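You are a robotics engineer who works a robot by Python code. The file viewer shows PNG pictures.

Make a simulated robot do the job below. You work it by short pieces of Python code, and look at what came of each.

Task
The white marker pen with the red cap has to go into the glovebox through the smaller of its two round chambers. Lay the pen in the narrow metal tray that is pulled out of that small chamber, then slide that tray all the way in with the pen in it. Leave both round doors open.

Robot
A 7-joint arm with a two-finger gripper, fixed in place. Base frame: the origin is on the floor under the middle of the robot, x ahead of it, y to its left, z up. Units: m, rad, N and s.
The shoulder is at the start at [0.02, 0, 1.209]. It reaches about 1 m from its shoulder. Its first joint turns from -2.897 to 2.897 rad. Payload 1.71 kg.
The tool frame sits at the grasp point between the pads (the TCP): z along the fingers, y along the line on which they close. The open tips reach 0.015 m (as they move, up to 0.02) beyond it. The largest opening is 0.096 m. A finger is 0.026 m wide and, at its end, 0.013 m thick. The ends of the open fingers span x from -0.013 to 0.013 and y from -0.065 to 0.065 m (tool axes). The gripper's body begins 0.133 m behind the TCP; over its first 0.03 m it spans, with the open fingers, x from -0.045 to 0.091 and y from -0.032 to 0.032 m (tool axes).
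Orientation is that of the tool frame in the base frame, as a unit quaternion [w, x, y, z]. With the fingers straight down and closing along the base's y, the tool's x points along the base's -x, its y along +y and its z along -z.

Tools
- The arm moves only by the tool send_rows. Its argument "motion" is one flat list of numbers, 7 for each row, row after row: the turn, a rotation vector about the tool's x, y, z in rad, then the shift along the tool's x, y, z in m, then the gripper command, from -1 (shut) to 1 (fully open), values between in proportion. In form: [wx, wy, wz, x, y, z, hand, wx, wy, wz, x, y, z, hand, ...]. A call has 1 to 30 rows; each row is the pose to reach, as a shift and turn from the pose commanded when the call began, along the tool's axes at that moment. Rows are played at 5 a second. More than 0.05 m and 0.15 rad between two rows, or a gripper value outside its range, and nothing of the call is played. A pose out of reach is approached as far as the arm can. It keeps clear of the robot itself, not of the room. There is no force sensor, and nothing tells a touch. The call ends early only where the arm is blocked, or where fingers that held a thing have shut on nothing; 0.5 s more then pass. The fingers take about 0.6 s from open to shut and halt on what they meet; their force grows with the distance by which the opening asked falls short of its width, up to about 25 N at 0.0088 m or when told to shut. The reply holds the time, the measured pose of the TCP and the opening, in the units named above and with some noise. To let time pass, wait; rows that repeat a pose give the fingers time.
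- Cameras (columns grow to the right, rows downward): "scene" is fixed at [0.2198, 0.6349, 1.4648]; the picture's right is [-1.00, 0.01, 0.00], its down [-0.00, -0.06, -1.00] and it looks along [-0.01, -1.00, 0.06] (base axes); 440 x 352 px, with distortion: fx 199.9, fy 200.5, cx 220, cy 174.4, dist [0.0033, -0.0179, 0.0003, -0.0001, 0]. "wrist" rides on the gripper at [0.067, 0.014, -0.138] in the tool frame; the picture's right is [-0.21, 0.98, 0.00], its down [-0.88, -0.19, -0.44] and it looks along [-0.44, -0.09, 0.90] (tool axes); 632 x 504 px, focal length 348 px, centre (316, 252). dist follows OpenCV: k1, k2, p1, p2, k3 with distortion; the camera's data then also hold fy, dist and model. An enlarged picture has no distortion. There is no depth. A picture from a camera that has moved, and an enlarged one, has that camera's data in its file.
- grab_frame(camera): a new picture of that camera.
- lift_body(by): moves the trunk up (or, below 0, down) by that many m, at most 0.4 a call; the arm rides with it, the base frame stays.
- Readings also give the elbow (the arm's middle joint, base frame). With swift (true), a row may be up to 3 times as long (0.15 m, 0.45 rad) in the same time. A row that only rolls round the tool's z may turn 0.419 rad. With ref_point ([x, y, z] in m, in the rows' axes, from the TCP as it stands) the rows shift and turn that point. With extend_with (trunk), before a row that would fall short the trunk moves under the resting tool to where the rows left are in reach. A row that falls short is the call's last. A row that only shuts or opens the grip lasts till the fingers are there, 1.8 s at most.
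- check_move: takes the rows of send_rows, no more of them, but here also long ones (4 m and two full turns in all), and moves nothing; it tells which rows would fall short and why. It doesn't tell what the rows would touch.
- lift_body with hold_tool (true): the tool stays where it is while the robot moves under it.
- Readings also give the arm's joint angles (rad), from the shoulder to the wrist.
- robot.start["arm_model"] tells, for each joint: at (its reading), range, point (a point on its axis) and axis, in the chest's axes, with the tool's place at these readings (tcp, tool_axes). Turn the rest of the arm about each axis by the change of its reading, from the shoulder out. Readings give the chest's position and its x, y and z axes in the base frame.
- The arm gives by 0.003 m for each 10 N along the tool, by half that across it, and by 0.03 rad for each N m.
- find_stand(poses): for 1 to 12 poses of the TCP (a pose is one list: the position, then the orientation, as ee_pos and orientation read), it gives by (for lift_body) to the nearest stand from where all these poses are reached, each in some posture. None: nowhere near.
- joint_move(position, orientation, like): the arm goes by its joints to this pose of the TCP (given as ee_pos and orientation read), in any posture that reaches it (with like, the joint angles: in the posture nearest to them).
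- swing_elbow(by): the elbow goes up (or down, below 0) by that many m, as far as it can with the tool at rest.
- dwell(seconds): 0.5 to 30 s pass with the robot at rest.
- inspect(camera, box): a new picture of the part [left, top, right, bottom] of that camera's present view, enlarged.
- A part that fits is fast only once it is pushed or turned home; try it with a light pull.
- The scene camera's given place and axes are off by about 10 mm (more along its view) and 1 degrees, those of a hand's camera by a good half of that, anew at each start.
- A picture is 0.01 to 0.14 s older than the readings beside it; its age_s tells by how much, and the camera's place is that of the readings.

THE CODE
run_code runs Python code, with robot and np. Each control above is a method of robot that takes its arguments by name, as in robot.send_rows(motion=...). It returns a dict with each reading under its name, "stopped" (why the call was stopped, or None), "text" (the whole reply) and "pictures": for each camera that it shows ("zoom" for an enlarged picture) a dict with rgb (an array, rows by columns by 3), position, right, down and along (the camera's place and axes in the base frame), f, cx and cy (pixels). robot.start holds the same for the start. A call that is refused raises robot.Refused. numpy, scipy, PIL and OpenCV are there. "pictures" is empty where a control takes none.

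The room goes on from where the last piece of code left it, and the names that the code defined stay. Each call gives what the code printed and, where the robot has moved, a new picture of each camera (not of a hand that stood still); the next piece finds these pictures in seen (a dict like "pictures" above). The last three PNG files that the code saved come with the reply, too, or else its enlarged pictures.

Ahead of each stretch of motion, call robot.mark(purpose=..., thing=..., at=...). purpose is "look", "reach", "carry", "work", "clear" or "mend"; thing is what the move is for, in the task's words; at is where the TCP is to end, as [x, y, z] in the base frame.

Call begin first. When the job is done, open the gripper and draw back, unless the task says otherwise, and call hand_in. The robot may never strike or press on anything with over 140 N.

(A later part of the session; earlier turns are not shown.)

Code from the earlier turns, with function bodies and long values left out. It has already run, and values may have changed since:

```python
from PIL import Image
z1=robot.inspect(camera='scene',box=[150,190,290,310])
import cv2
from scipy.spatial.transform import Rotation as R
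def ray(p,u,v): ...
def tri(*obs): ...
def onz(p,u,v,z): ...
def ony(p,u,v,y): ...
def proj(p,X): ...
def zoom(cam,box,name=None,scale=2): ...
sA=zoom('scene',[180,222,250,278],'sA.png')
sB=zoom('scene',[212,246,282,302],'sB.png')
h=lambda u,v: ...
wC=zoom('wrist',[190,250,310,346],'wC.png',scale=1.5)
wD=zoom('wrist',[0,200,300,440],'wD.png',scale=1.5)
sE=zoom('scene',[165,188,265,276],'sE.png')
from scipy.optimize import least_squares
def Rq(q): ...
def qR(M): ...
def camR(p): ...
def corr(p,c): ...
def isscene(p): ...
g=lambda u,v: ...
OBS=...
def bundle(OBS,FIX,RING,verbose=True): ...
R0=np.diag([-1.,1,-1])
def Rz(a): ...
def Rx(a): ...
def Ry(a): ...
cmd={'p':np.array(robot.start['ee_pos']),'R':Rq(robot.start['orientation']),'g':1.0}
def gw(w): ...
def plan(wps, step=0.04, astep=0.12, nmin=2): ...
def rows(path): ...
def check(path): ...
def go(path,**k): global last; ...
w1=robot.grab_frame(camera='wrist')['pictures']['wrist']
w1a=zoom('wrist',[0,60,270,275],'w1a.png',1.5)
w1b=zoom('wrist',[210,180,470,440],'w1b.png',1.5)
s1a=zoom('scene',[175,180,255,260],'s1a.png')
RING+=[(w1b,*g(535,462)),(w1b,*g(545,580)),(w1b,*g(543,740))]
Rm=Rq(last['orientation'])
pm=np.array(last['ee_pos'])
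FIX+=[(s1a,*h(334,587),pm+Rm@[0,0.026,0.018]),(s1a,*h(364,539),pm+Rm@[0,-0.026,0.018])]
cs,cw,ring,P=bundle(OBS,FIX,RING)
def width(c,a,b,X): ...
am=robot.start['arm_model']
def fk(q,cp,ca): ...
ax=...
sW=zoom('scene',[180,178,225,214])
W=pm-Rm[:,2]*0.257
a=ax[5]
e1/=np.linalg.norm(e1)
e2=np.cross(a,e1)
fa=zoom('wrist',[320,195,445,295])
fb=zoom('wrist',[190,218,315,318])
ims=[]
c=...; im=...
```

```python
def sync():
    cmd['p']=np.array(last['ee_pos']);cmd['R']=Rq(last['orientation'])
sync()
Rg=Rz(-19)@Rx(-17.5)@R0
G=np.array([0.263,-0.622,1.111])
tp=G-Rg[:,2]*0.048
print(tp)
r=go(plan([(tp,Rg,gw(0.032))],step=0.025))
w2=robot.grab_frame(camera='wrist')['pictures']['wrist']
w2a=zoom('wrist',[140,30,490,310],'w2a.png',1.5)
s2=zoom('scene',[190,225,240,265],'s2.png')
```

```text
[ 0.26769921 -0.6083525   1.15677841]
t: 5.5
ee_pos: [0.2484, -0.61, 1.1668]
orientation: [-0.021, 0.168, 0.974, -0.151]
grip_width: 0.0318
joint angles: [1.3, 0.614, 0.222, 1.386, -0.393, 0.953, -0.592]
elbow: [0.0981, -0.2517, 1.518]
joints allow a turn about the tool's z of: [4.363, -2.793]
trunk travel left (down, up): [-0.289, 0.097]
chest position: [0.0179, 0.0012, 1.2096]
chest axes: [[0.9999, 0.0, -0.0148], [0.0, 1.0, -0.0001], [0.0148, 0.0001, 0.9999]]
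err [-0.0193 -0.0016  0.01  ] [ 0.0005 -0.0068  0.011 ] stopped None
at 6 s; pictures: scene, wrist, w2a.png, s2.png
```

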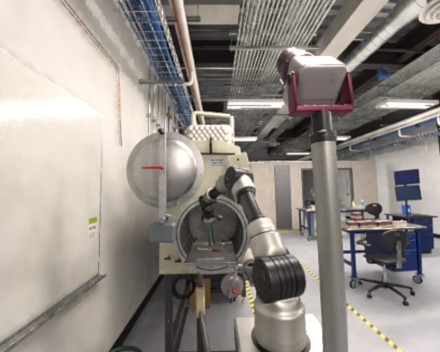

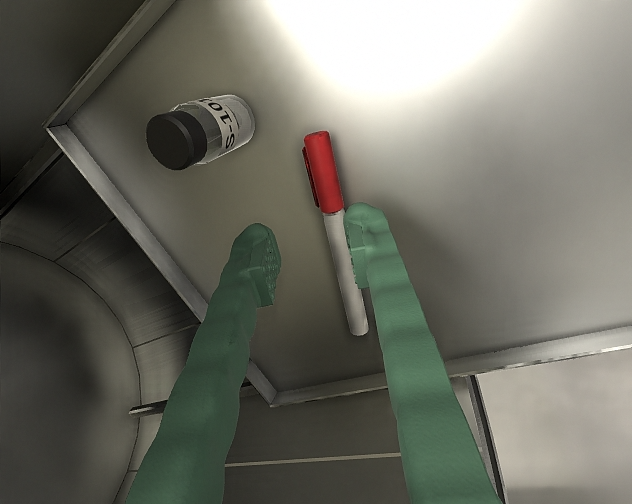

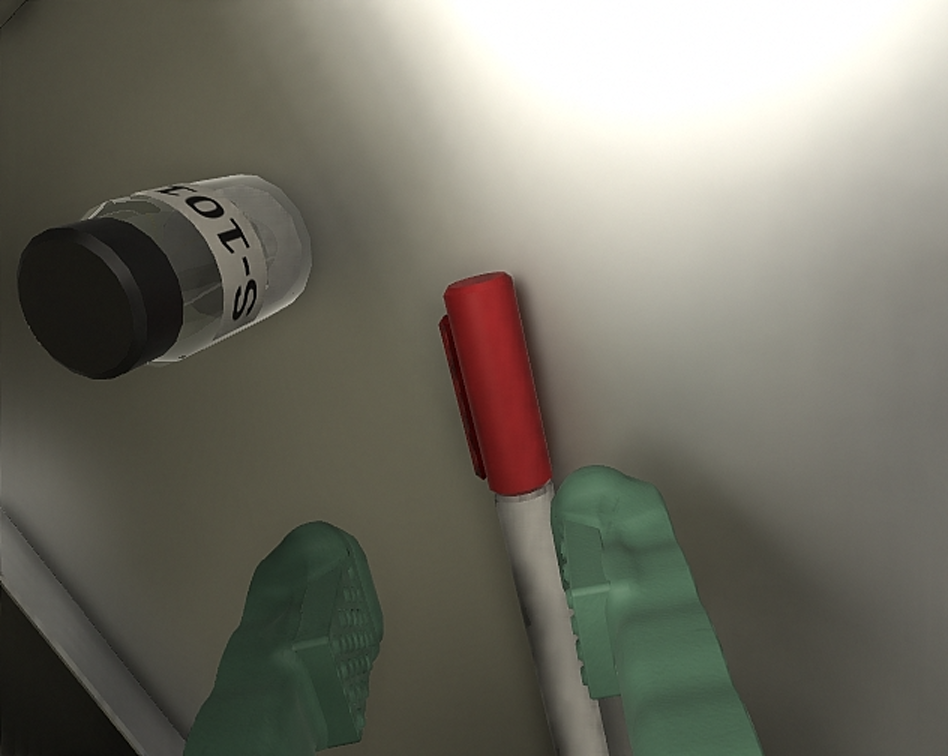

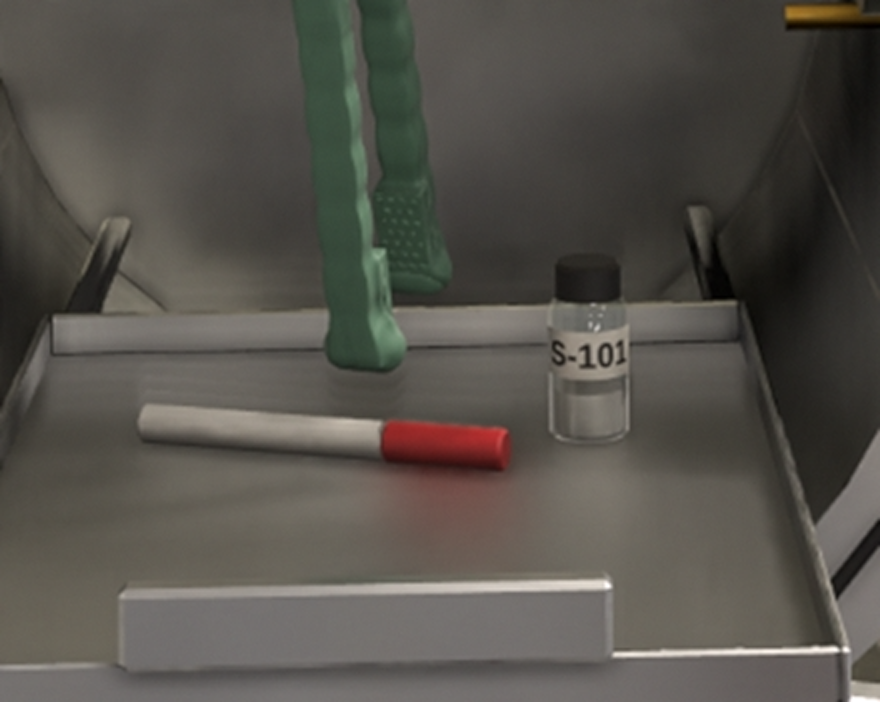

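```python
Rc0=Rz(-18.7)@Rx(-18)@R0;pc0=np.array([0.265,-0.535,1.195])
cmd['p']=pc0+Rc0@Rm.T@(tp-pm);cmd['R']=Rc0@Rm.T@Rg
pm2=np.array(last['ee_pos']);Rm2=Rq(last['orientation'])
print(cmd['p'],pm2-cmd['p'],R.from_matrix(cmd['R'].T@Rm2).as_rotvec())
print('cam in tool',Rm2.T@(w2['position']-pm2),Rm.T@(w1['position']-pm),w2a['position'],w2['position'])
w2b=zoom('wrist',[240,280,520,460],'w2b.png',1.5)
w2c=zoom('wrist',[0,80,220,255],'w2c.png',1.5)
```

```text
[ 0.24585613 -0.60938608  1.16646614] [ 0.00254387 -0.00061392  0.00033386] [ 0.00477643  0.00835848 -0.00029359]
cam in tool [ 0.06703672  0.01551723 -0.13657981] [ 0.06651064  0.01436396 -0.13784118] [ 0.2027 -0.5345  1.2917] [ 0.2027 -0.5345  1.2917]
at 6 s; pictures: w2b.png, w2c.png
```

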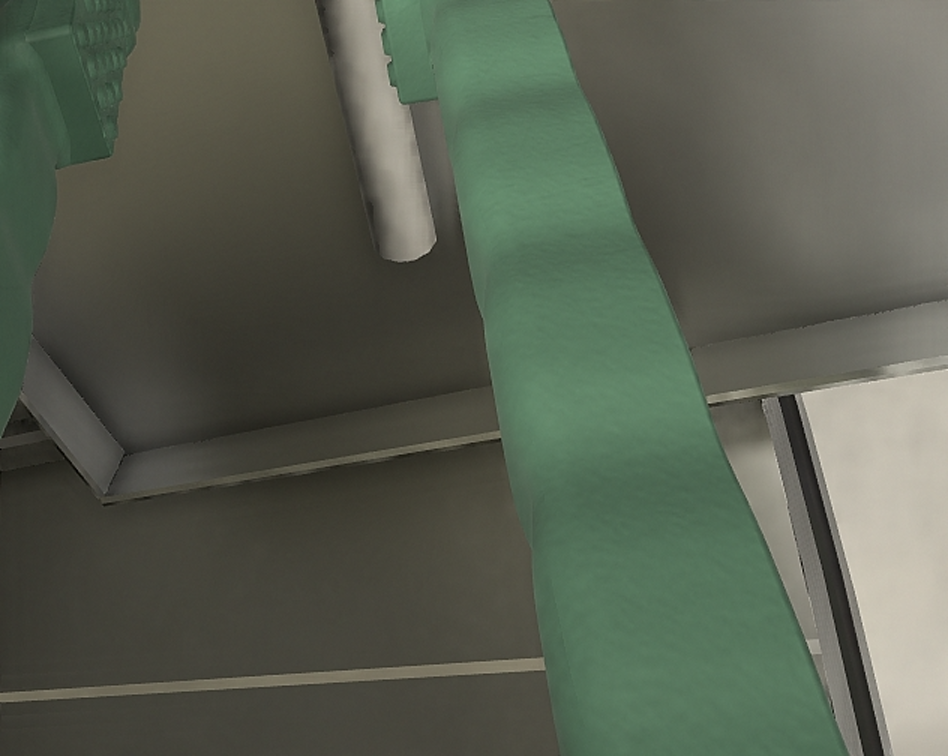

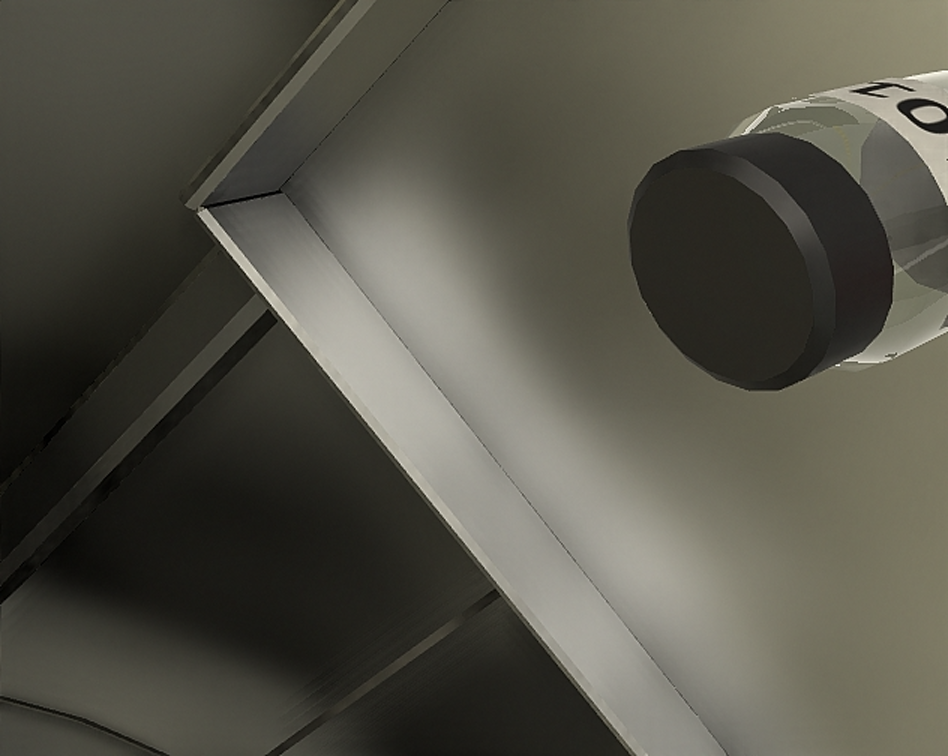

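```python
OBS['cap'].append((w2a,*g(478,283)))
OBS['mid'].append((w2a,*g(521,481)))
OBS['tail'].append((w2b,*g(407,245)))
OBS['vtop'].append((w2c,*g(722,272)))
OBS['bback'].append((w2c,*g(281,191)))
OBS['bback2']=[(s2,*h(55,354)),(w2b,*g(124,455))]
RING+=[(w2b,*g(787,402)),(w2b,*g(822,550)),(w2b,*g(862,730))]
FIX+=[(s2,*h(368,370),pm2+Rm2@[0,0.022,0.018]),(s2,*h(412,292),pm2+Rm2@[0,-0.021,0.018])]
cs,cw,ring,P=bundle(OBS,FIX,RING)
# without the picture taken while the trunk still swung
O2={k:[o for o in v if o[0] is not w1a] for k,v in OBS.items()}
cs2,cw2,ring2,P2=bundle(O2,[f for f in FIX if f[0] is not s1a],[f for f in RING if f[0] is not w1b])
for n in('cap','mid','tail'): print(n,(Rm2.T@(P[n]-pm2)).round(4),(Rm2.T@(P2[n]-pm2)).round(4))
# pad corners seen vs. symmetric model
for cc in (np.zeros(6),cw,cw2):
    c=corr(w2a,cc)
    for uv,y in (((328,645),-0.0159),((567,594),0.0159)):
        o,d=ray(c,*g(*uv));o=Rm2.T@(o-pm2);d=Rm2.T@d
        print((o+d*(0.009-o[0])/d[0]).round(4),end=' ')
    print()
```

```text
cost 16.70383840602541 cs [-0.0004 -0.0126  0.0257  0.0087  0.0112  0.0218] cw [-0.0012  0.0004  0.0035  0.0062  0.0091  0.009 ] ring [ 0.2462 -0.5973  1.2107  0.2081]
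cap [ 0.2087 -0.6013  1.1115]
mid [ 0.2476 -0.6145  1.1117]
tail [ 0.3325 -0.6429  1.1115]
vtop [ 0.1783 -0.6417  1.163 ]
bc_t [ 0.1173 -0.3885  1.1202]
bc_b [ 0.1171 -0.3881  1.105 ]
bh1 [ 0.1821 -0.3856  1.1423]
bh2 [ 0.3164 -0.3859  1.1425]
sf+ [ 0.0293 -0.5717  0.9287]
sf- [-0.0483 -0.5712  0.9285]
sfb [-0.048  -0.5717  0.9118]
tab- [-0.0296 -0.5679  0.9501]
tab+ [ 0.0101 -0.571   0.95  ]
pin [ 0.1025 -0.6599  0.9749]
bback [ 0.1198 -0.7504  1.105 ]
bback2 [ 0.3757 -0.751   1.1067]
cost 9.652089813938701 cs [ 0.0002 -0.0023  0.0212  0.018   0.0093  0.0202] cw [ 0.0002  0.0027  0.0022  0.0096  0.0003 -0.0003] ring [ 0.2477 -0.5976  1.2116  0.2083]
cap [ 0.2092 -0.6022  1.1119]
mid [ 0.248  -0.6151  1.1127]
tail [ 0.3337 -0.6435  1.1119]
vtop [ 0.179  -0.6436  1.1635]
bc_t [ 0.1174 -0.3894  1.1185]
bc_b [ 0.1172 -0.3892  1.1033]
bh1 [ 0.1826 -0.386   1.1402]
bh2 [ 0.3164 -0.3858  1.1403]
sf+ [ 0.0294 -0.5756  0.9286]
sf- [-0.0482 -0.5755  0.9284]
sfb [-0.048  -0.5762  0.9117]
tab- [-0.0295 -0.5719  0.95  ]
tab+ [ 0.0103 -0.5747  0.95  ]
pin [ 0.1031 -0.6631  0.9758]
bback [ 0.1187 -0.756   1.105 ]
bback2 [ 0.3768 -0.7514  1.1082]
cap [0.0408 0.0117 0.0538] [0.0401 0.0109 0.0537]
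mid [-0.0002  0.0123  0.0539] [-0.0008  0.0116  0.0531]
tail [-0.0897  0.0141  0.0544] [-0.0911  0.0138  0.0541]
[ 0.009  -0.0175 -0.0225] [ 0.009   0.0163 -0.0207] 
[ 0.009  -0.0171 -0.0211] [ 0.009   0.016  -0.0201] 
[ 0.009  -0.0164 -0.0257] [ 0.009  0.016 -0.024]
at 6 s; pictures: none, as the robot has not moved
```

```python
Rg=Rz(-18.5)@Rx(-17.5)@R0
G=np.array([0.263,-0.620,1.112])
robot.mark(purpose='reach',thing='white marker pen with the red cap',at=list(map(float,G-Rg[:,2]*0.018)))
r=go(plan([(G-Rg[:,2]*0.038,Rg,gw(0.028)),(G-Rg[:,2]*0.0205,Rg,gw(0.024))],step=0.01))
w3a=zoom('wrist',[160,60,480,400],'w3a.png',1.5)
s3=zoom('scene',[196,232,232,260],'s3.png')
```

```text
t: 8.2
ee_pos: [0.2654, -0.6144, 1.1296]
orientation: [-0.026, 0.16, 0.975, -0.152]
grip_width: 0.0227
joint angles: [1.26, 0.67, 0.199, 1.393, -0.422, 0.901, -0.555]
elbow: [0.1156, -0.2639, 1.5038]
joints allow a turn about the tool's z of: [4.363, -2.793]
trunk travel left (down, up): [-0.289, 0.097]
chest position: [0.0196, -0.0005, 1.2093]
chest axes: [[0.9999, 0.0, -0.0163], [0.0, 1.0, 0.0], [0.0163, 0.0, 0.9999]]
err [ 0.0004 -0.0002 -0.002 ] [0.0042 0.0028 0.002 ] stopped None
at 8 s; pictures: scene, wrist, w3a.png, s3.png
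```

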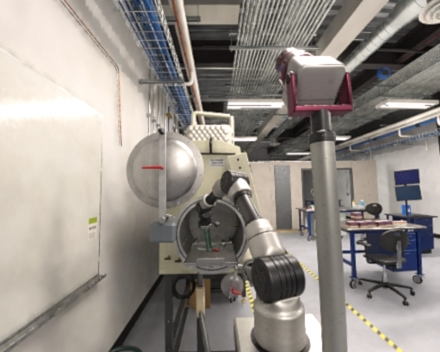

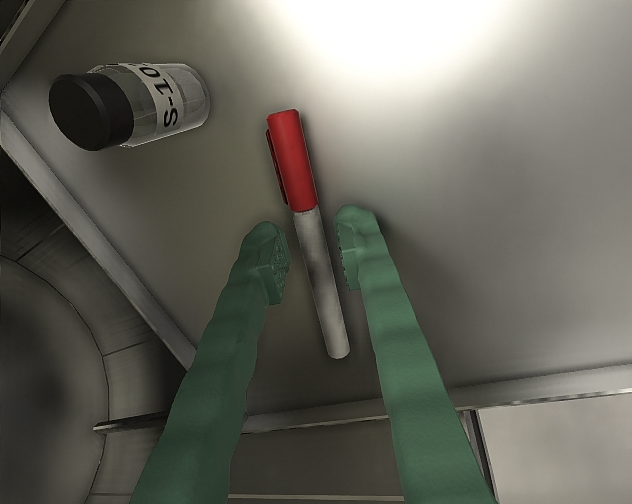

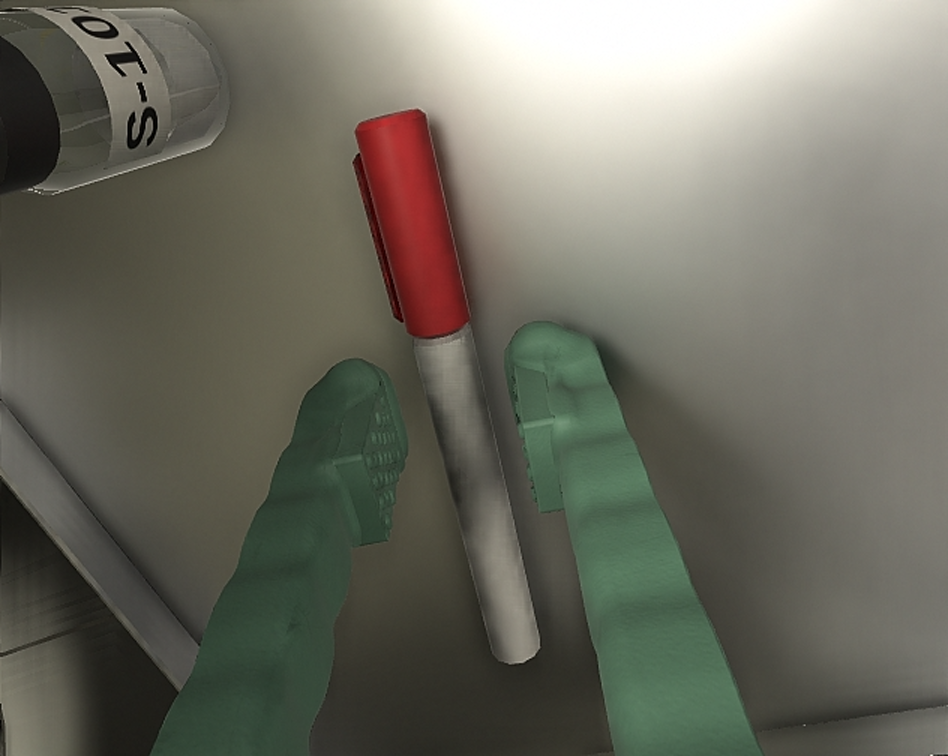

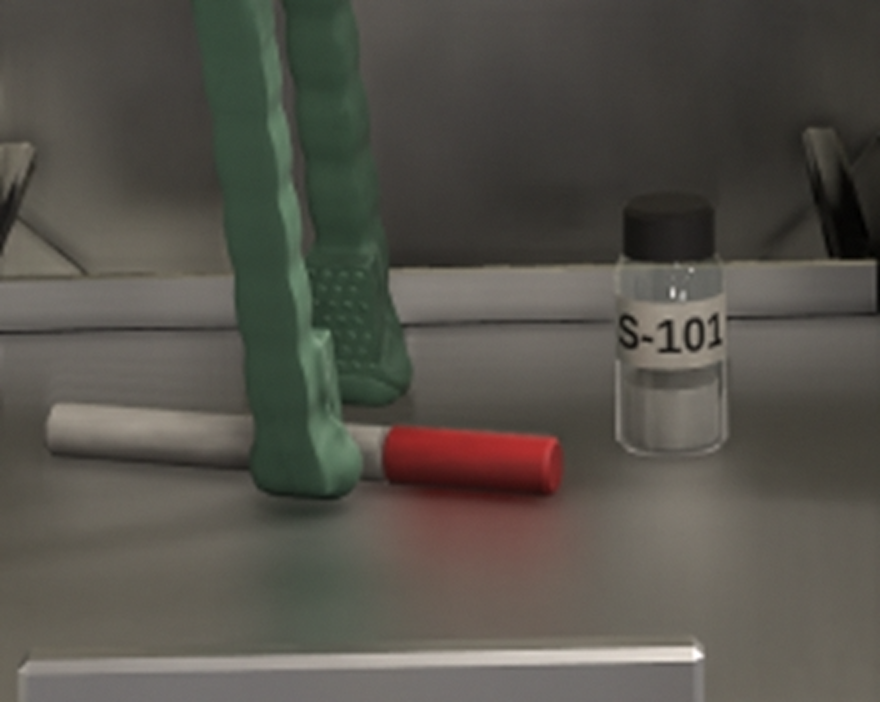

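```python
z=Rg[:,2]
r=go([(G-z*0.018,Rg,gw(0.019)),(G-z*0.0155,Rg,gw(0.016)),(G-z*0.015,Rg,gw(0.0125)),(G-z*0.015,Rg,gw(0.006))])
w4a=zoom('wrist',[160,60,480,400],'w4a.png',1.5)
s4=zoom('scene',[196,232,232,260],'s4.png')
```

```text
t: 9.5
ee_pos: [0.2656, -0.6158, 1.1259]
orientation: [-0.027, 0.16, 0.975, -0.152]
grip_width: 0.0113
joint angles: [1.258, 0.681, 0.195, 1.386, -0.426, 0.897, -0.553]
elbow: [0.115, -0.2665, 1.5004]
joints allow a turn about the tool's z of: [4.363, -2.793]
trunk travel left (down, up): [-0.289, 0.097]
chest position: [0.0197, -0.0003, 1.2093]
chest axes: [[0.9999, 0.0, -0.0164], [0.0, 1.0, -0.0002], [0.0164, 0.0002, 0.9999]]
err [ 0.0012 -0.0001 -0.0004] [0.0045 0.0047 0.0017] stopped None
at 10 s; pictures: scene, wrist, w4a.png, s4.png
```

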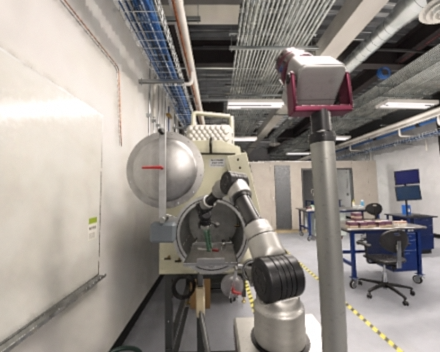

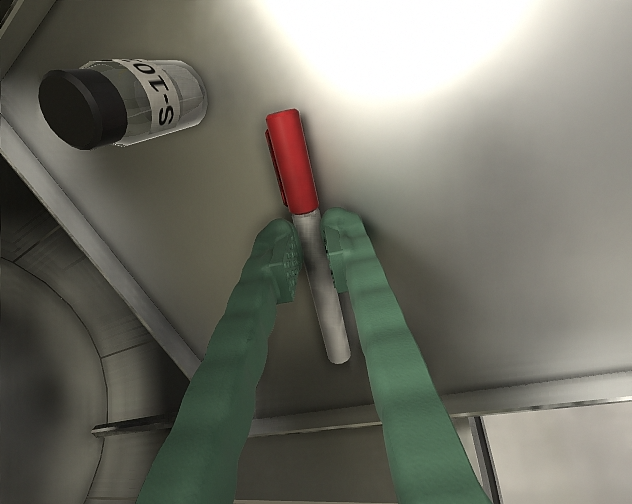

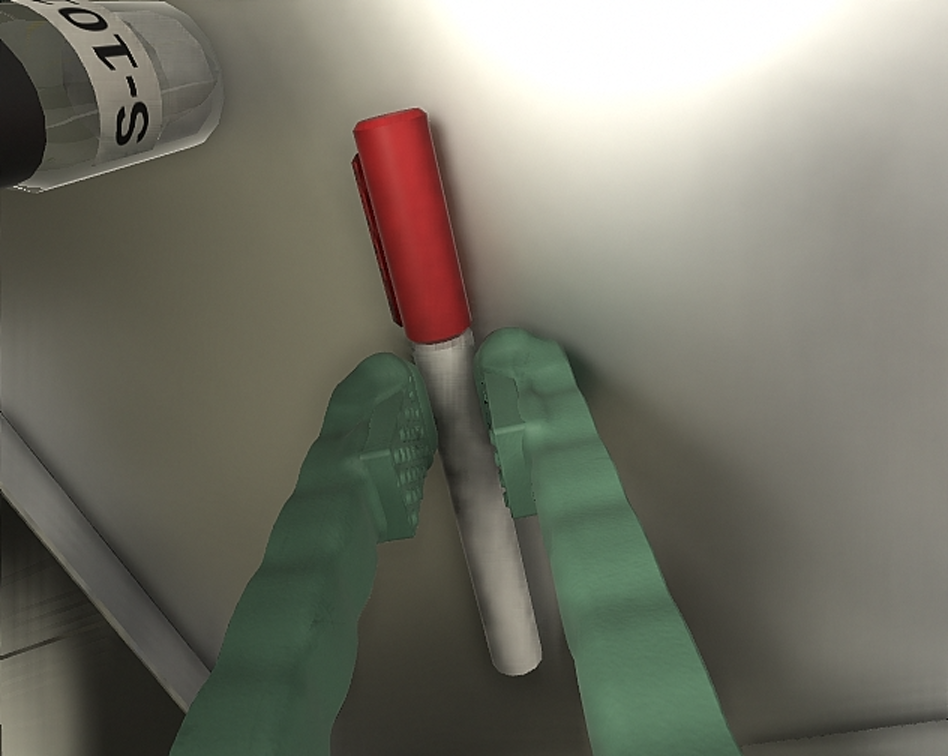

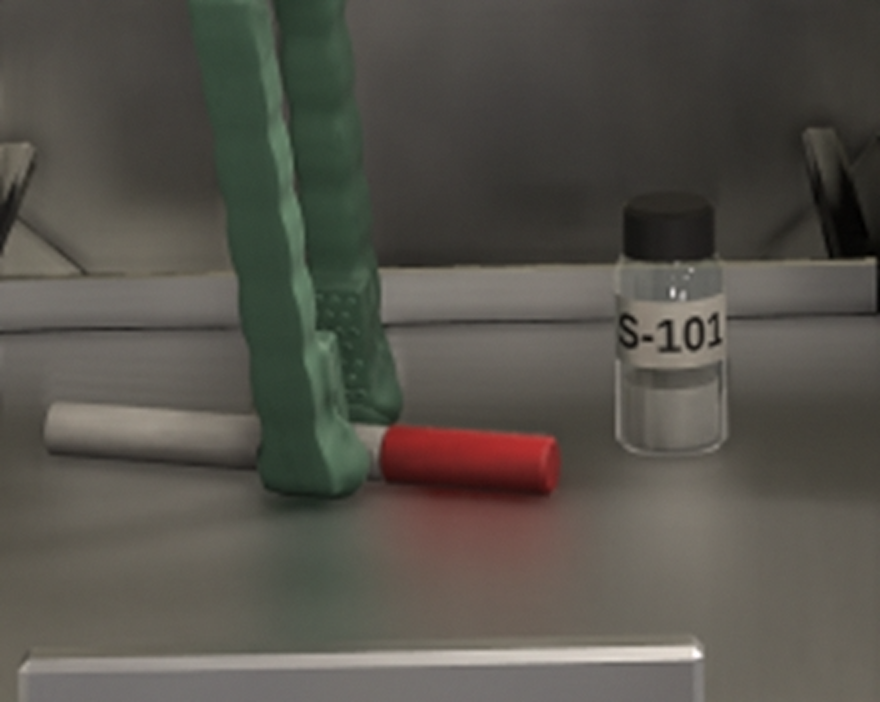

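```python
robot.mark(purpose='carry',thing='white marker pen with the red cap',at=[-0.014,-0.67,0.936])
r=go(plan([(G-z*0.04+[0,0.008,0],Rg,gw(0.006)),([0.225,-0.525,1.17],Rz(-35)@Rx(-10)@R0,gw(0.006))],step=0.02,astep=0.08))
w5a=zoom('wrist',[160,60,480,400],'w5a.png',1.5)
s5=zoom('scene',[196,222,246,262],'s5.png')
```

```text
t: 11.6
ee_pos: [0.2272, -0.5247, 1.167]
orientation: [-0.03, 0.302, 0.949, -0.084]
grip_width: 0.0103
joint angles: [1.281, 0.476, 0.166, 1.593, -0.26, 1.0, -0.387]
elbow: [0.0891, -0.2083, 1.546]
joints allow a turn about the tool's z of: [4.363, -3.142]
trunk travel left (down, up): [-0.289, 0.097]
chest position: [0.0198, -0.0005, 1.2093]
chest axes: [[0.9999, 0.0, -0.0165], [0.0, 1.0, -0.0001], [0.0165, 0.0001, 0.9999]]
err [ 0.0022  0.0003 -0.003 ] [0.004  0.0071 0.0047] stopped None
at 12 s; pictures: scene, wrist, w5a.png, s5.png
```

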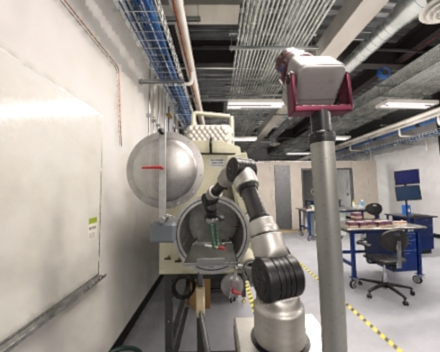

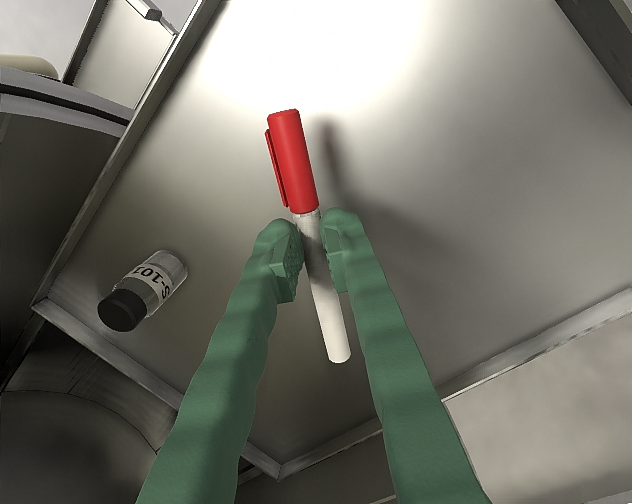

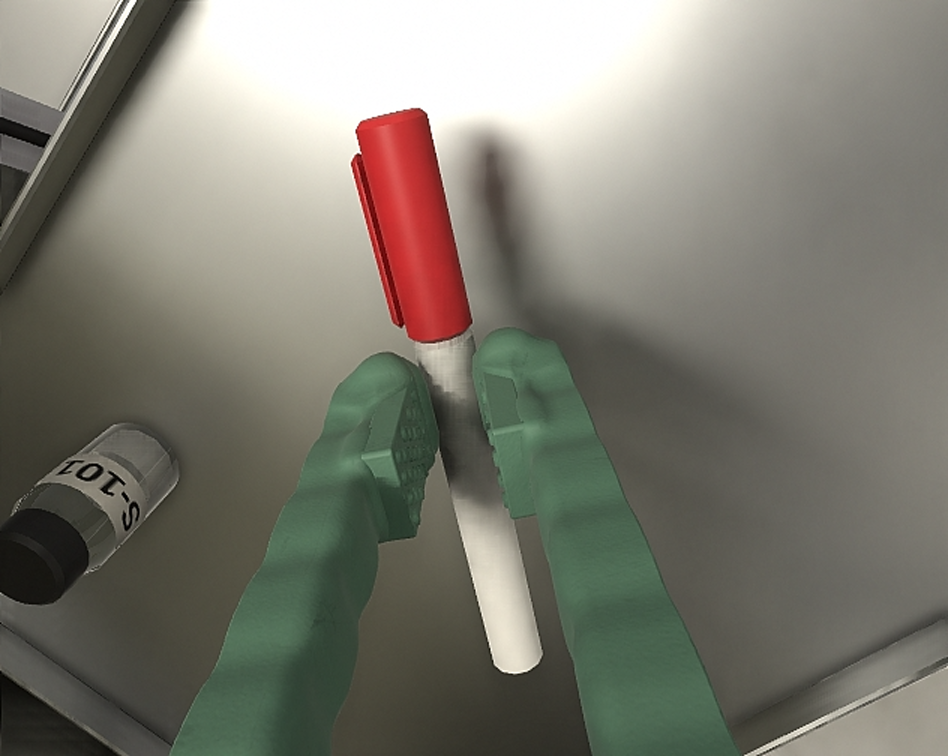

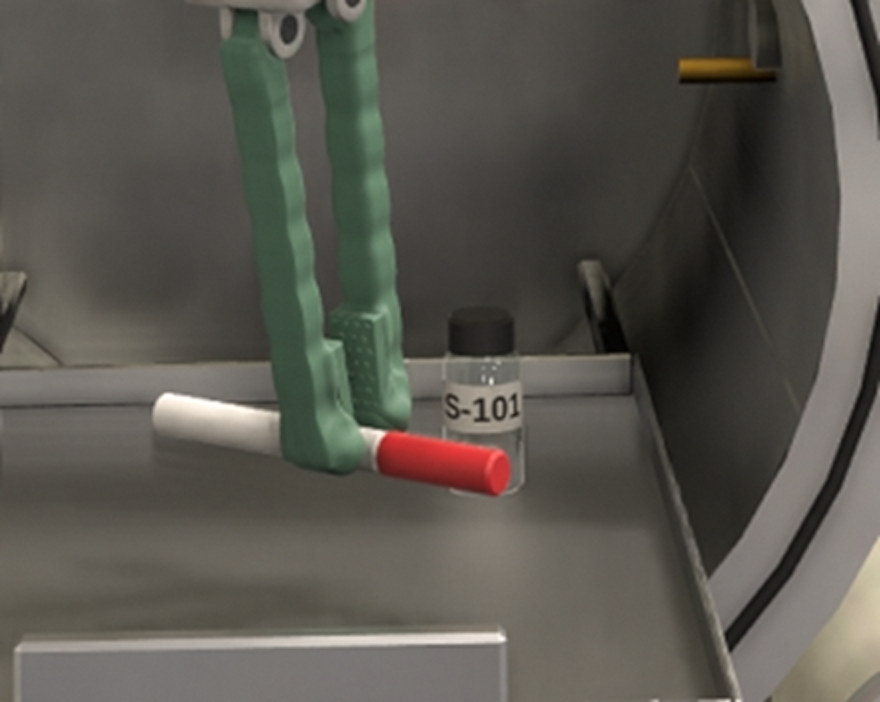

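```python
cs,cw=cs2,cw2
S=lambda p:corr(p,cs);Wc=lambda p:corr(p,cw)
obs=[(S(sB),*h(u,v)) for u,v in [(510,182),(385,310),(637,305),(420,220),(600,220),(440,420),(615,385)]]+[(Wc(wC),*g(u,v)) for u,v in [(233,550),(228,630),(205,700),(160,733),(110,715),(75,668)]]
def rs(x):
    out=[]
    for p,u,v in obs:
        X=ony(p,u,v,x[1]) if False else (lambda o,d:o+d*(x[1]-o[1])/d[1])(*ray(p,u,v))
        out.append(np.hypot(X[0]-x[0],X[2]-x[2])-x[3])
    return out
s=least_squares(rs,[-0.01,-0.77,0.94,0.07]);print(s.x,np.round(s.fun,4));sm=s.x
for n,uv in dict(inner_top=(510,202),inner_l=(408,305),inner_r=(612,305),outer_top=(510,170)).items(): print(n,ony(S(sB),*h(*uv),sm[1]))
print('tray back',onz(S(sB),*h(416,268),0.9285),onz(S(sB),*h(544,266),0.9285))
print('valve stem',tri((S(sB),*h(748,2)),(Wc(wD),*g(440,338))))
print('valve label',tri((S(sB),*h(728,32)),(Wc(wD),*g(462,292))))
print('gauge',tri((S(sE),*h(767,452)),(Wc(wD),*g(203,438))))
print('red tip',ony(S(sB),*h(367,597),-0.62),'red hub',tri((S(sB),*h(264,570)),(Wc(wC),*g(672,625))))
Rp=Ry(-16)@Rz(-90)@R0;print(Rp.round(3))
path=plan([([0.10,-0.515,1.175],Ry(-4)@Rz(-62)@Rx(-2)@R0,gw(0.006)),([0.0,-0.53,1.13],Ry(-13)@Rz(-82)@R0,gw(0.006)),([-0.03,-0.60,1.05],Rp,gw(0.006)),([-0.028,-0.645,1.01],Rp,gw(0.006))],step=0.028,astep=0.1)
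for p,M,_ in path:
    w=p-M[:,2]*0.257;t=p+M@[-0.075,0,0.016]
    d=lambda X:np.hypot(max(0,abs(np.hypot(X[0]-.247,X[2]-1.211)-0.21)-0.02),max(0,X[1]+0.597))
    print(p.round(3),'wrist',w.round(3),round(d(w),3),'body',round(d(p-M[:,2]*0.15),3),'tail',t.round(3),round(d(t),3))
check(path)
```

```text
[-0.00962984 -0.71874795  0.9444192   0.06519753] [-0.0004 -0.      0.0006  0.0003  0.0002  0.0003  0.0002 -0.0029  0.0004
  0.0022  0.0013 -0.0001 -0.0022]
inner_top [-0.0112 -0.7187  0.9991]
inner_l [ 0.0435 -0.7187  0.949 ]
inner_r [-0.0624 -0.7187  0.9459]
outer_top [-0.0117 -0.7187  1.0153]
tray back [ 0.0248 -0.8222  0.9285] [-0.0465 -0.8196  0.9285]
valve stem (array([-0.1336, -0.7186,  1.1029]), [0.0077, 0.0077])
valve label (array([-0.1314, -0.7241,  1.0791]), [0.002, 0.002])
gauge (array([-0.0699, -0.8988,  1.0604]), [0.0002, 0.0002])
red tip [ 0.0801 -0.62    0.8542] red hub (array([ 0.1279, -0.6277,  0.864 ]), [0.0003, 0.0003])
[[-0.     0.961  0.276]
 [ 1.     0.     0.   ]
 [-0.     0.276 -0.961]]
[ 0.215 -0.523  1.171] wrist [ 0.239 -0.49   1.425] 0.107 body 0.123 tail [ 0.274 -0.57   1.156] 0.131
[ 0.196 -0.52   1.173] wrist [ 0.215 -0.492  1.428] 0.105 body 0.118 tail [ 0.252 -0.571  1.158] 0.139
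[ 0.172 -0.517  1.174] wrist [ 0.185 -0.497  1.43 ] 0.1 body 0.109 tail [ 0.223 -0.573  1.16 ] 0.136
[ 0.148 -0.516  1.175] wrist [ 0.154 -0.501  1.431] 0.096 body 0.099 tail [ 0.194 -0.576  1.161] 0.119
[ 0.124 -0.515  1.175] wrist [ 0.122 -0.506  1.432] 0.094 body 0.09 tail [ 0.165 -0.579  1.162] 0.096
[ 0.1   -0.515  1.175] wrist [ 0.089 -0.511  1.432] 0.096 body 0.084 tail [ 0.135 -0.582  1.161] 0.069
[ 0.072 -0.516  1.171] wrist [ 0.05  -0.515  1.427] 0.103 body 0.082 tail [ 0.103 -0.585  1.158] 0.038
[ 0.043 -0.519  1.16 ] wrist [ 0.009 -0.519  1.414] 0.113 body 0.079 tail [ 0.068 -0.591  1.147] 0.006
[ 0.018 -0.524  1.145] wrist [-0.028 -0.525  1.398] 0.126 body 0.082 tail [ 0.037 -0.597  1.132] 0.0
[ 0.   -0.53  1.13] wrist [-0.057 -0.53   1.381] 0.136 body 0.089 tail [ 0.014 -0.604  1.117] 0.021
[-0.011 -0.541  1.113] wrist [-0.072 -0.541  1.363] 0.136 body 0.088 tail [ 0.    -0.615  1.1  ] 0.041
[-0.021 -0.558  1.093] wrist [-0.085 -0.558  1.342] 0.132 body 0.086 tail [-0.012 -0.633  1.078] 0.061
[-0.027 -0.579  1.071] wrist [-0.095 -0.579  1.319] 0.13 body 0.086 tail [-0.021 -0.654  1.056] 0.079
[-0.03 -0.6   1.05] wrist [-0.101 -0.6    1.297] 0.128 body 0.089 tail [-0.026 -0.675  1.035] 0.094
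[-0.03  -0.62   1.032] wrist [-0.101 -0.62   1.279] 0.124 body 0.09 tail [-0.025 -0.695  1.016] 0.105
[-0.029 -0.636  1.017] wrist [-0.1   -0.636  1.264] 0.121 body 0.091 tail [-0.025 -0.711  1.002] 0.113
[-0.028 -0.645  1.01 ] wrist [-0.099 -0.645  1.257] 0.119 body 0.091 tail [-0.024 -0.72   0.995] 0.116
17 every row is in reach
at 12 s; pictures: scene, wrist
```

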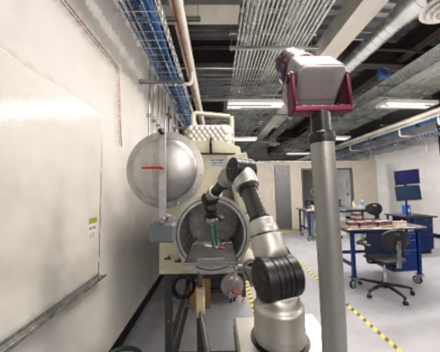

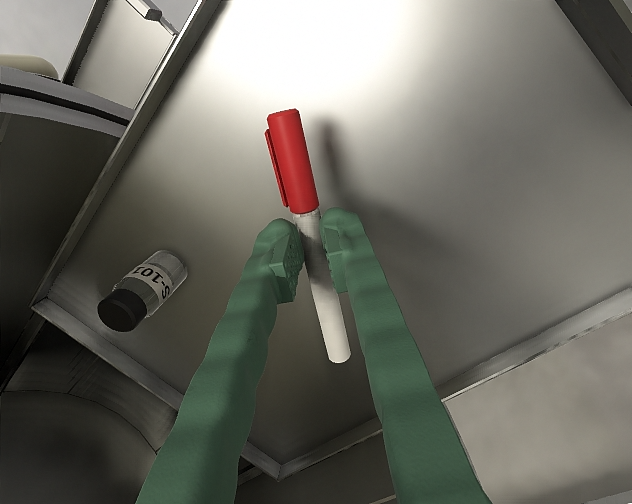

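```python
Rp=Ry(-13)@Rz(-90)@R0;gg=gw(0.006)
path=plan([([0.10,-0.487,1.175],Ry(-3)@Rz(-58)@Rx(-4)@R0,gg),([0.0,-0.495,1.13],Rx(-5)@Ry(-10)@Rz(-80)@R0,gg),([-0.024,-0.555,1.065],Rx(-10)@Rp,gg),([-0.022,-0.595,1.025],Rx(-10)@Rp,gg)],step=0.028,astep=0.1)
print(min(d(p+M@[-0.075,0,0.016]) for p,M,_ in path),min(d(p-M[:,2]*0.257) for p,M,_ in path),min(d(p-M[:,2]*0.15) for p,M,_ in path))
robot.mark(purpose='carry',thing='white marker pen with the red cap',at=[-0.013,-0.657,0.937])
r=go(path)
w6=robot.grab_frame(camera='wrist')['pictures']['wrist']
w6a=zoom('wrist',[130,100,530,500],'w6a.png',1.5)
s6=zoom('scene',[212,236,292,300],'s6.png')
```

```text
0.03122672709528207 0.11113892128392 0.08045326892029518
t: 15.2
ee_pos: [-0.0219, -0.5948, 1.0252]
orientation: [0.14, 0.693, 0.707, 0.017]
grip_width: 0.0103
joint angles: [1.848, 0.737, 0.096, 1.621, 0.326, 0.691, -0.471]
elbow: [-0.058, -0.2863, 1.4809]
joints allow a turn about the tool's z of: [4.014, -3.665]
trunk travel left (down, up): [-0.289, 0.097]
chest position: [0.0197, -0.0003, 1.2088]
chest axes: [[0.9999, 0.0001, -0.0164], [-0.0001, 1.0, -0.0002], [0.0164, 0.0002, 0.9999]]
err [0.0001 0.0002 0.0002] [ 0.0035 -0.0007 -0.0005] stopped None
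at 15 s; pictures: scene, wrist, w6a.png, s6.png
```

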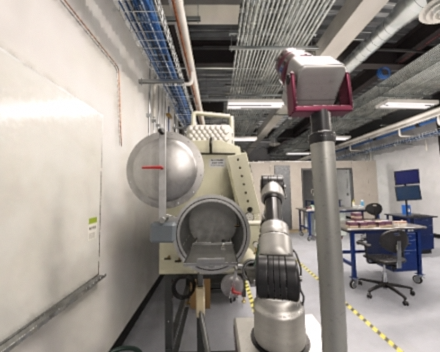

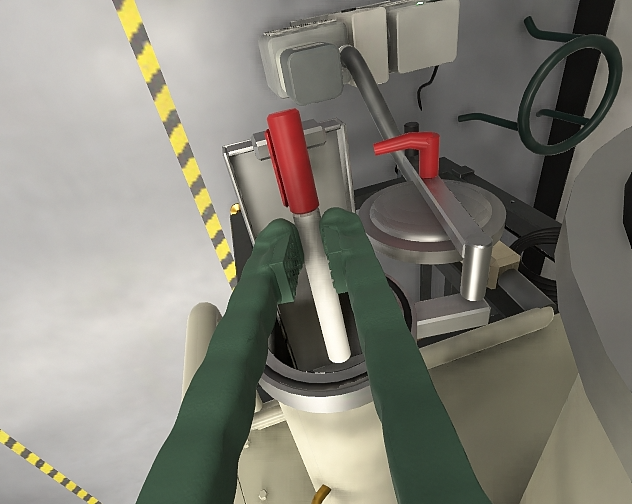

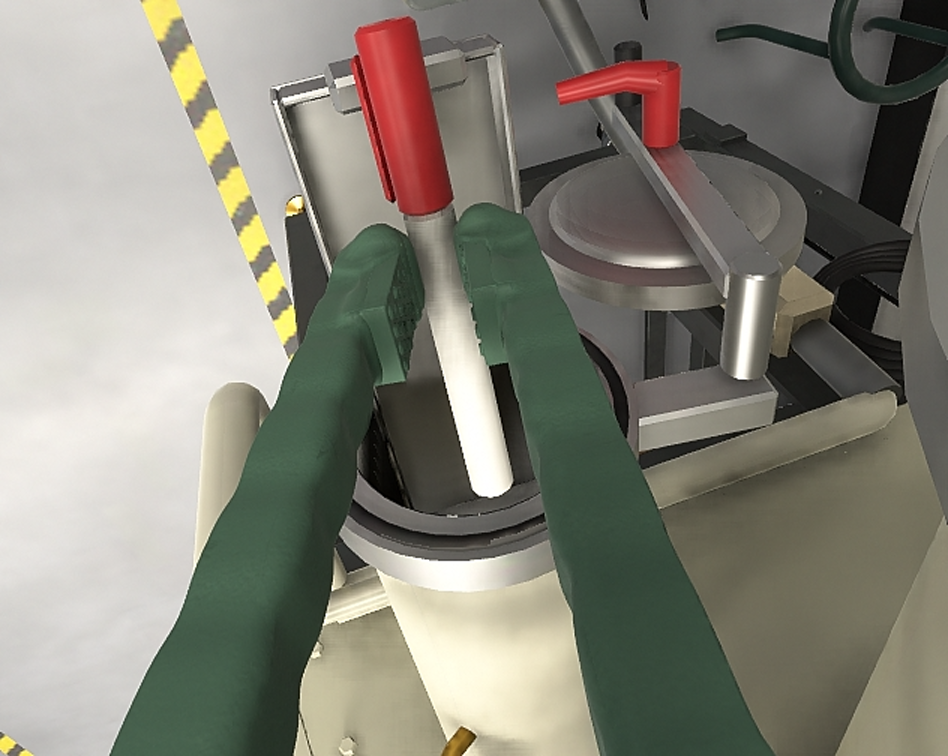

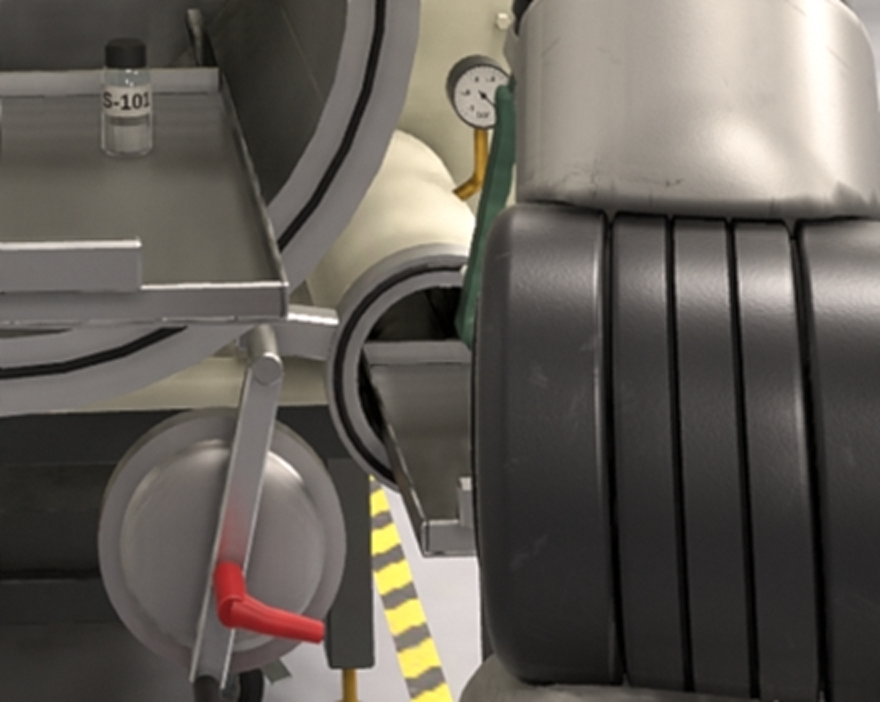

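```python
w6b=zoom('wrist',[210,90,370,218],'w6b.png',1.5)
w6c=zoom('wrist',[245,270,445,430],'w6c.png',1.5)
for n in ('sf+','sf-','sfb','tab-','tab+'): print(n,proj(Wc(w6b),P2[n])*1.5)
print(proj(Wc(w6a),P2['pin'])*1.5)
```

```text
sf+ [825.71192638 210.36540468]
sf- [127.50036453 384.15661098]
sfb [123.95274788 344.11223074]
tab- [318.54234632 369.03451779]
tab+ [713.82025942 298.36155877]
[765.29365238 268.96482099]
at 15 s; pictures: w6b.png, w6c.png
```

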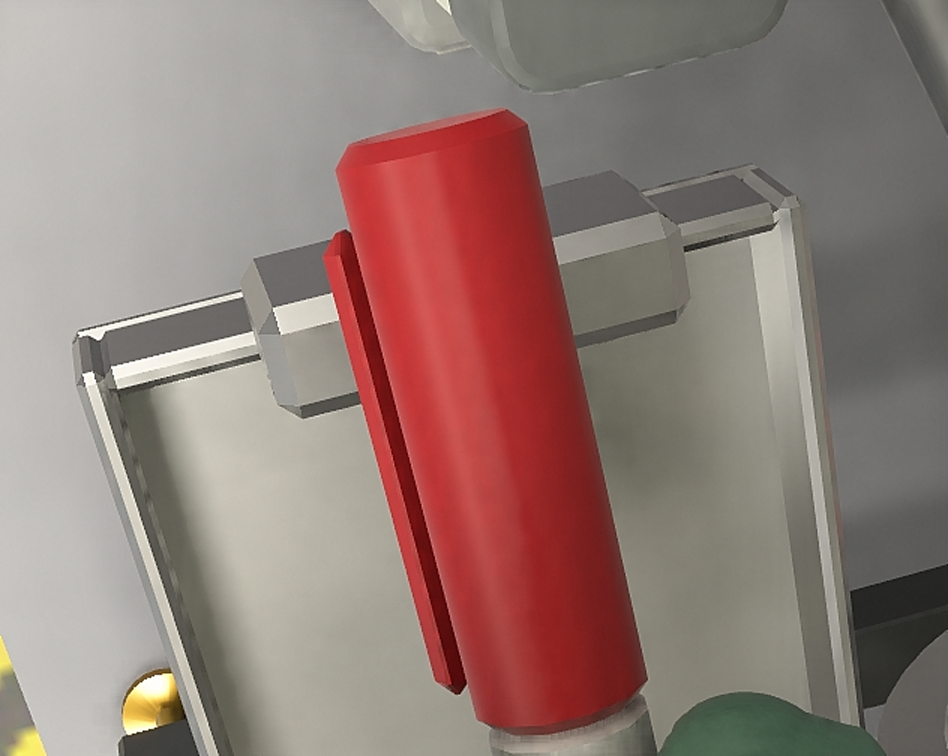

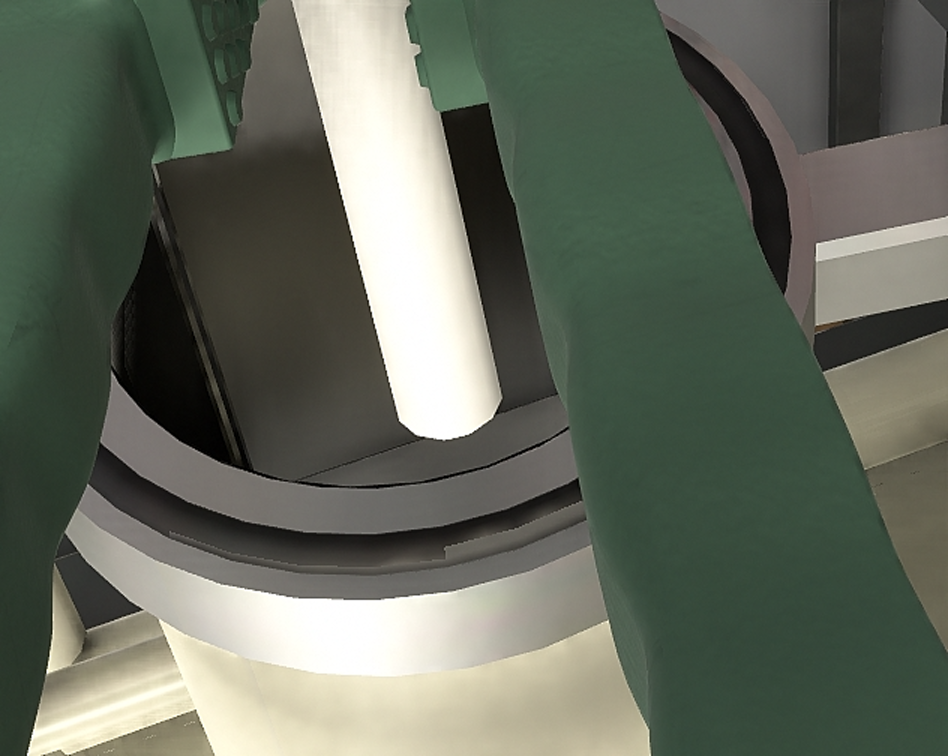

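```python
O2['sf+'].append((w6b,*g(795,203)));O2['sf-'].append((w6b,*g(84,382)));O2['sfb'].append((w6b,*g(77,333)))
O2['tab-'].append((w6b,*g(278,365)));O2['tab+'].append((w6b,*g(682,275)));O2['pin'].append((w6a,*g(753,266)))
cs,cw,ring,P=bundle(O2,[f for f in FIX if f[0] is not s1a],[f for f in RING if f[0] is not w1b])
obs=[(S(sB),*h(u,v)) for u,v in [(510,182),(385,310),(637,305),(420,220),(600,220),(440,420),(615,385)]]+[(Wc(wC),*g(u,v)) for u,v in [(233,550),(228,630),(205,700),(160,733),(110,715),(75,668)]]+[(Wc(w6c),*g(u,v)) for u,v in [(100,465),(200,526),(350,550),(480,530),(575,495),(690,58),(750,140),(772,230)]]
s=least_squares(rs,[-0.01,-0.77,0.94,0.07]);print(s.x,np.round(s.fun,4));sm=s.x
zf=P['sfb'][2]+0.002
print('floor back edge',onz(Wc(w6c),*g(298,480),zf),onz(Wc(w6c),*g(555,396),zf))
print('tab corners',[onz(Wc(w6b),*g(*u),P['tab-'][2]) for u in [(280,334),(303,402),(666,239),(676,310)]])
```

```text
cost 12.65611181075101 cs [ 0.0003 -0.0035  0.0193  0.0164  0.0088  0.0176] cw [0.0021 0.0012 0.0015 0.0099 0.0017 0.0005] ring [ 0.2474 -0.5951  1.2105  0.2086]
cap [ 0.2089 -0.5997  1.1109]
mid [ 0.2477 -0.6126  1.1117]
tail [ 0.3335 -0.641   1.1109]
vtop [ 0.1786 -0.641   1.1625]
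bc_t [ 0.1168 -0.3867  1.1181]
bc_b [ 0.1165 -0.3864  1.1029]
bh1 [ 0.1821 -0.3832  1.1397]
bh2 [ 0.316  -0.383   1.1397]
sf+ [ 0.0286 -0.5728  0.9284]
sf- [-0.0499 -0.5729  0.9284]
sfb [-0.0499 -0.5725  0.9122]
tab- [-0.0306 -0.5694  0.9496]
tab+ [ 0.01   -0.5707  0.9495]
pin [ 0.1016 -0.6602  0.9744]
bback [ 0.1185 -0.7531  1.1041]
bback2 [ 0.3767 -0.7492  1.1068]
[-0.01073526 -0.71576193  0.94431076  0.06534826] [-0.0008  0.0001  0.0001  0.0001 -0.0004  0.0007 -0.     -0.0027  0.0004
  0.0019  0.0008 -0.0006 -0.0028  0.0001  0.0007  0.0008  0.0005  0.0007
  0.0001 -0.0002  0.0005]
floor back edge [-0.0388 -0.8203  0.9142] [ 0.0228 -0.8207  0.9142]
tab corners [array([-0.0297, -0.5667,  0.9496]), array([-0.0292, -0.5736,  0.9496]), array([ 0.009 , -0.5668,  0.9496]), array([ 0.0089, -0.5739,  0.9496])]
at 15 s; pictures: none, as the robot has not moved
```

```python
p1=z1['pictures']['zoom']
a=cv2.resize(np.ascontiguousarray(p1['rgb'][80:200,290:400]),None,fx=6,fy=6,interpolation=cv2.INTER_CUBIC)
b=cv2.resize(np.ascontiguousarray(wD['rgb'][140:320,200:380]),None,fx=4,fy=4,interpolation=cv2.INTER_CUBIC)
Image.fromarray(np.hstack([a,b])).save('v.png')
print(tri((S(p1),371,142),(Wc(wD),*g(455,410))),tri((S(p1),371,160),(Wc(wD),*g(490,335))))
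```

```text
(array([-0.1299, -0.6869,  1.155 ]), [0.0057, 0.0057]) (array([-0.132 , -0.6917,  1.1125]), [0.0024, 0.0024])
at 15 s; pictures: v.png
```

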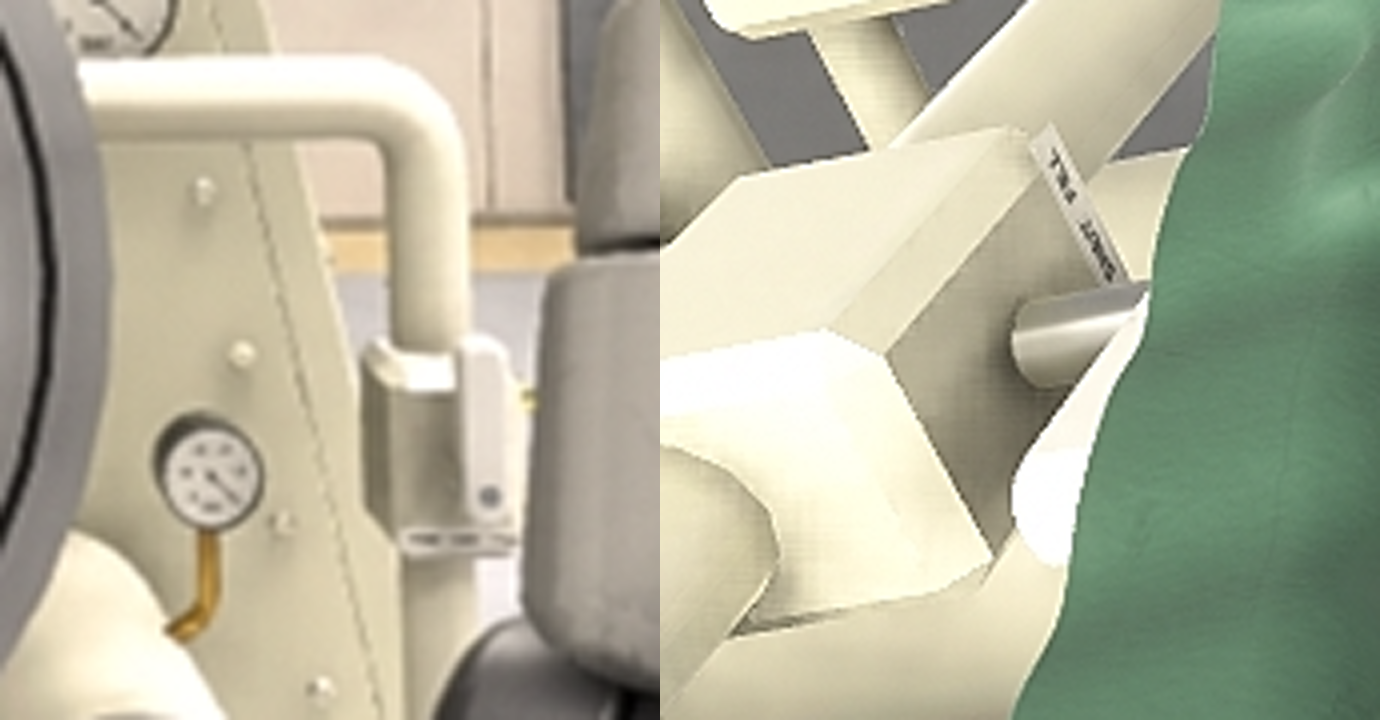

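```python
Rp=Ry(-10.5)@Rz(-90)@R0
path=plan([([-0.015,-0.632,0.976],Rx(-8)@Rp,gg),([-0.0133,-0.650,0.953],Rx(-3)@Rp,gg),([-0.0132,-0.653,0.9375],Rp,gg)],step=0.015,astep=0.05)
robot.mark(purpose='carry',thing='white marker pen with the red cap',at=[-0.0132,-0.653,0.9375])
r=go(path)
w7=robot.grab_frame(camera='wrist')['pictures']['wrist']
w7a=zoom('wrist',[100,0,540,440],'w7a.png',1.5)
```

```text
t: 17.3
ee_pos: [-0.014, -0.6539, 0.9398]
orientation: [0.064, 0.703, 0.705, 0.062]
grip_width: 0.0095
joint angles: [1.714, 1.07, -0.014, 1.164, 0.251, 0.949, -0.305]
elbow: [-0.0311, -0.368, 1.3682]
joints allow a turn about the tool's z of: [3.665, -3.316]
trunk travel left (down, up): [-0.289, 0.097]
chest position: [0.0197, -0.0, 1.2088]
chest axes: [[0.9999, 0.0001, -0.0165], [-0.0001, 1.0, -0.0005], [0.0165, 0.0005, 0.9999]]
err [-0.0008 -0.0009  0.0023] [ 0.0048 -0.0026 -0.0031] stopped None
at 17 s; pictures: scene, wrist, w7a.png
```

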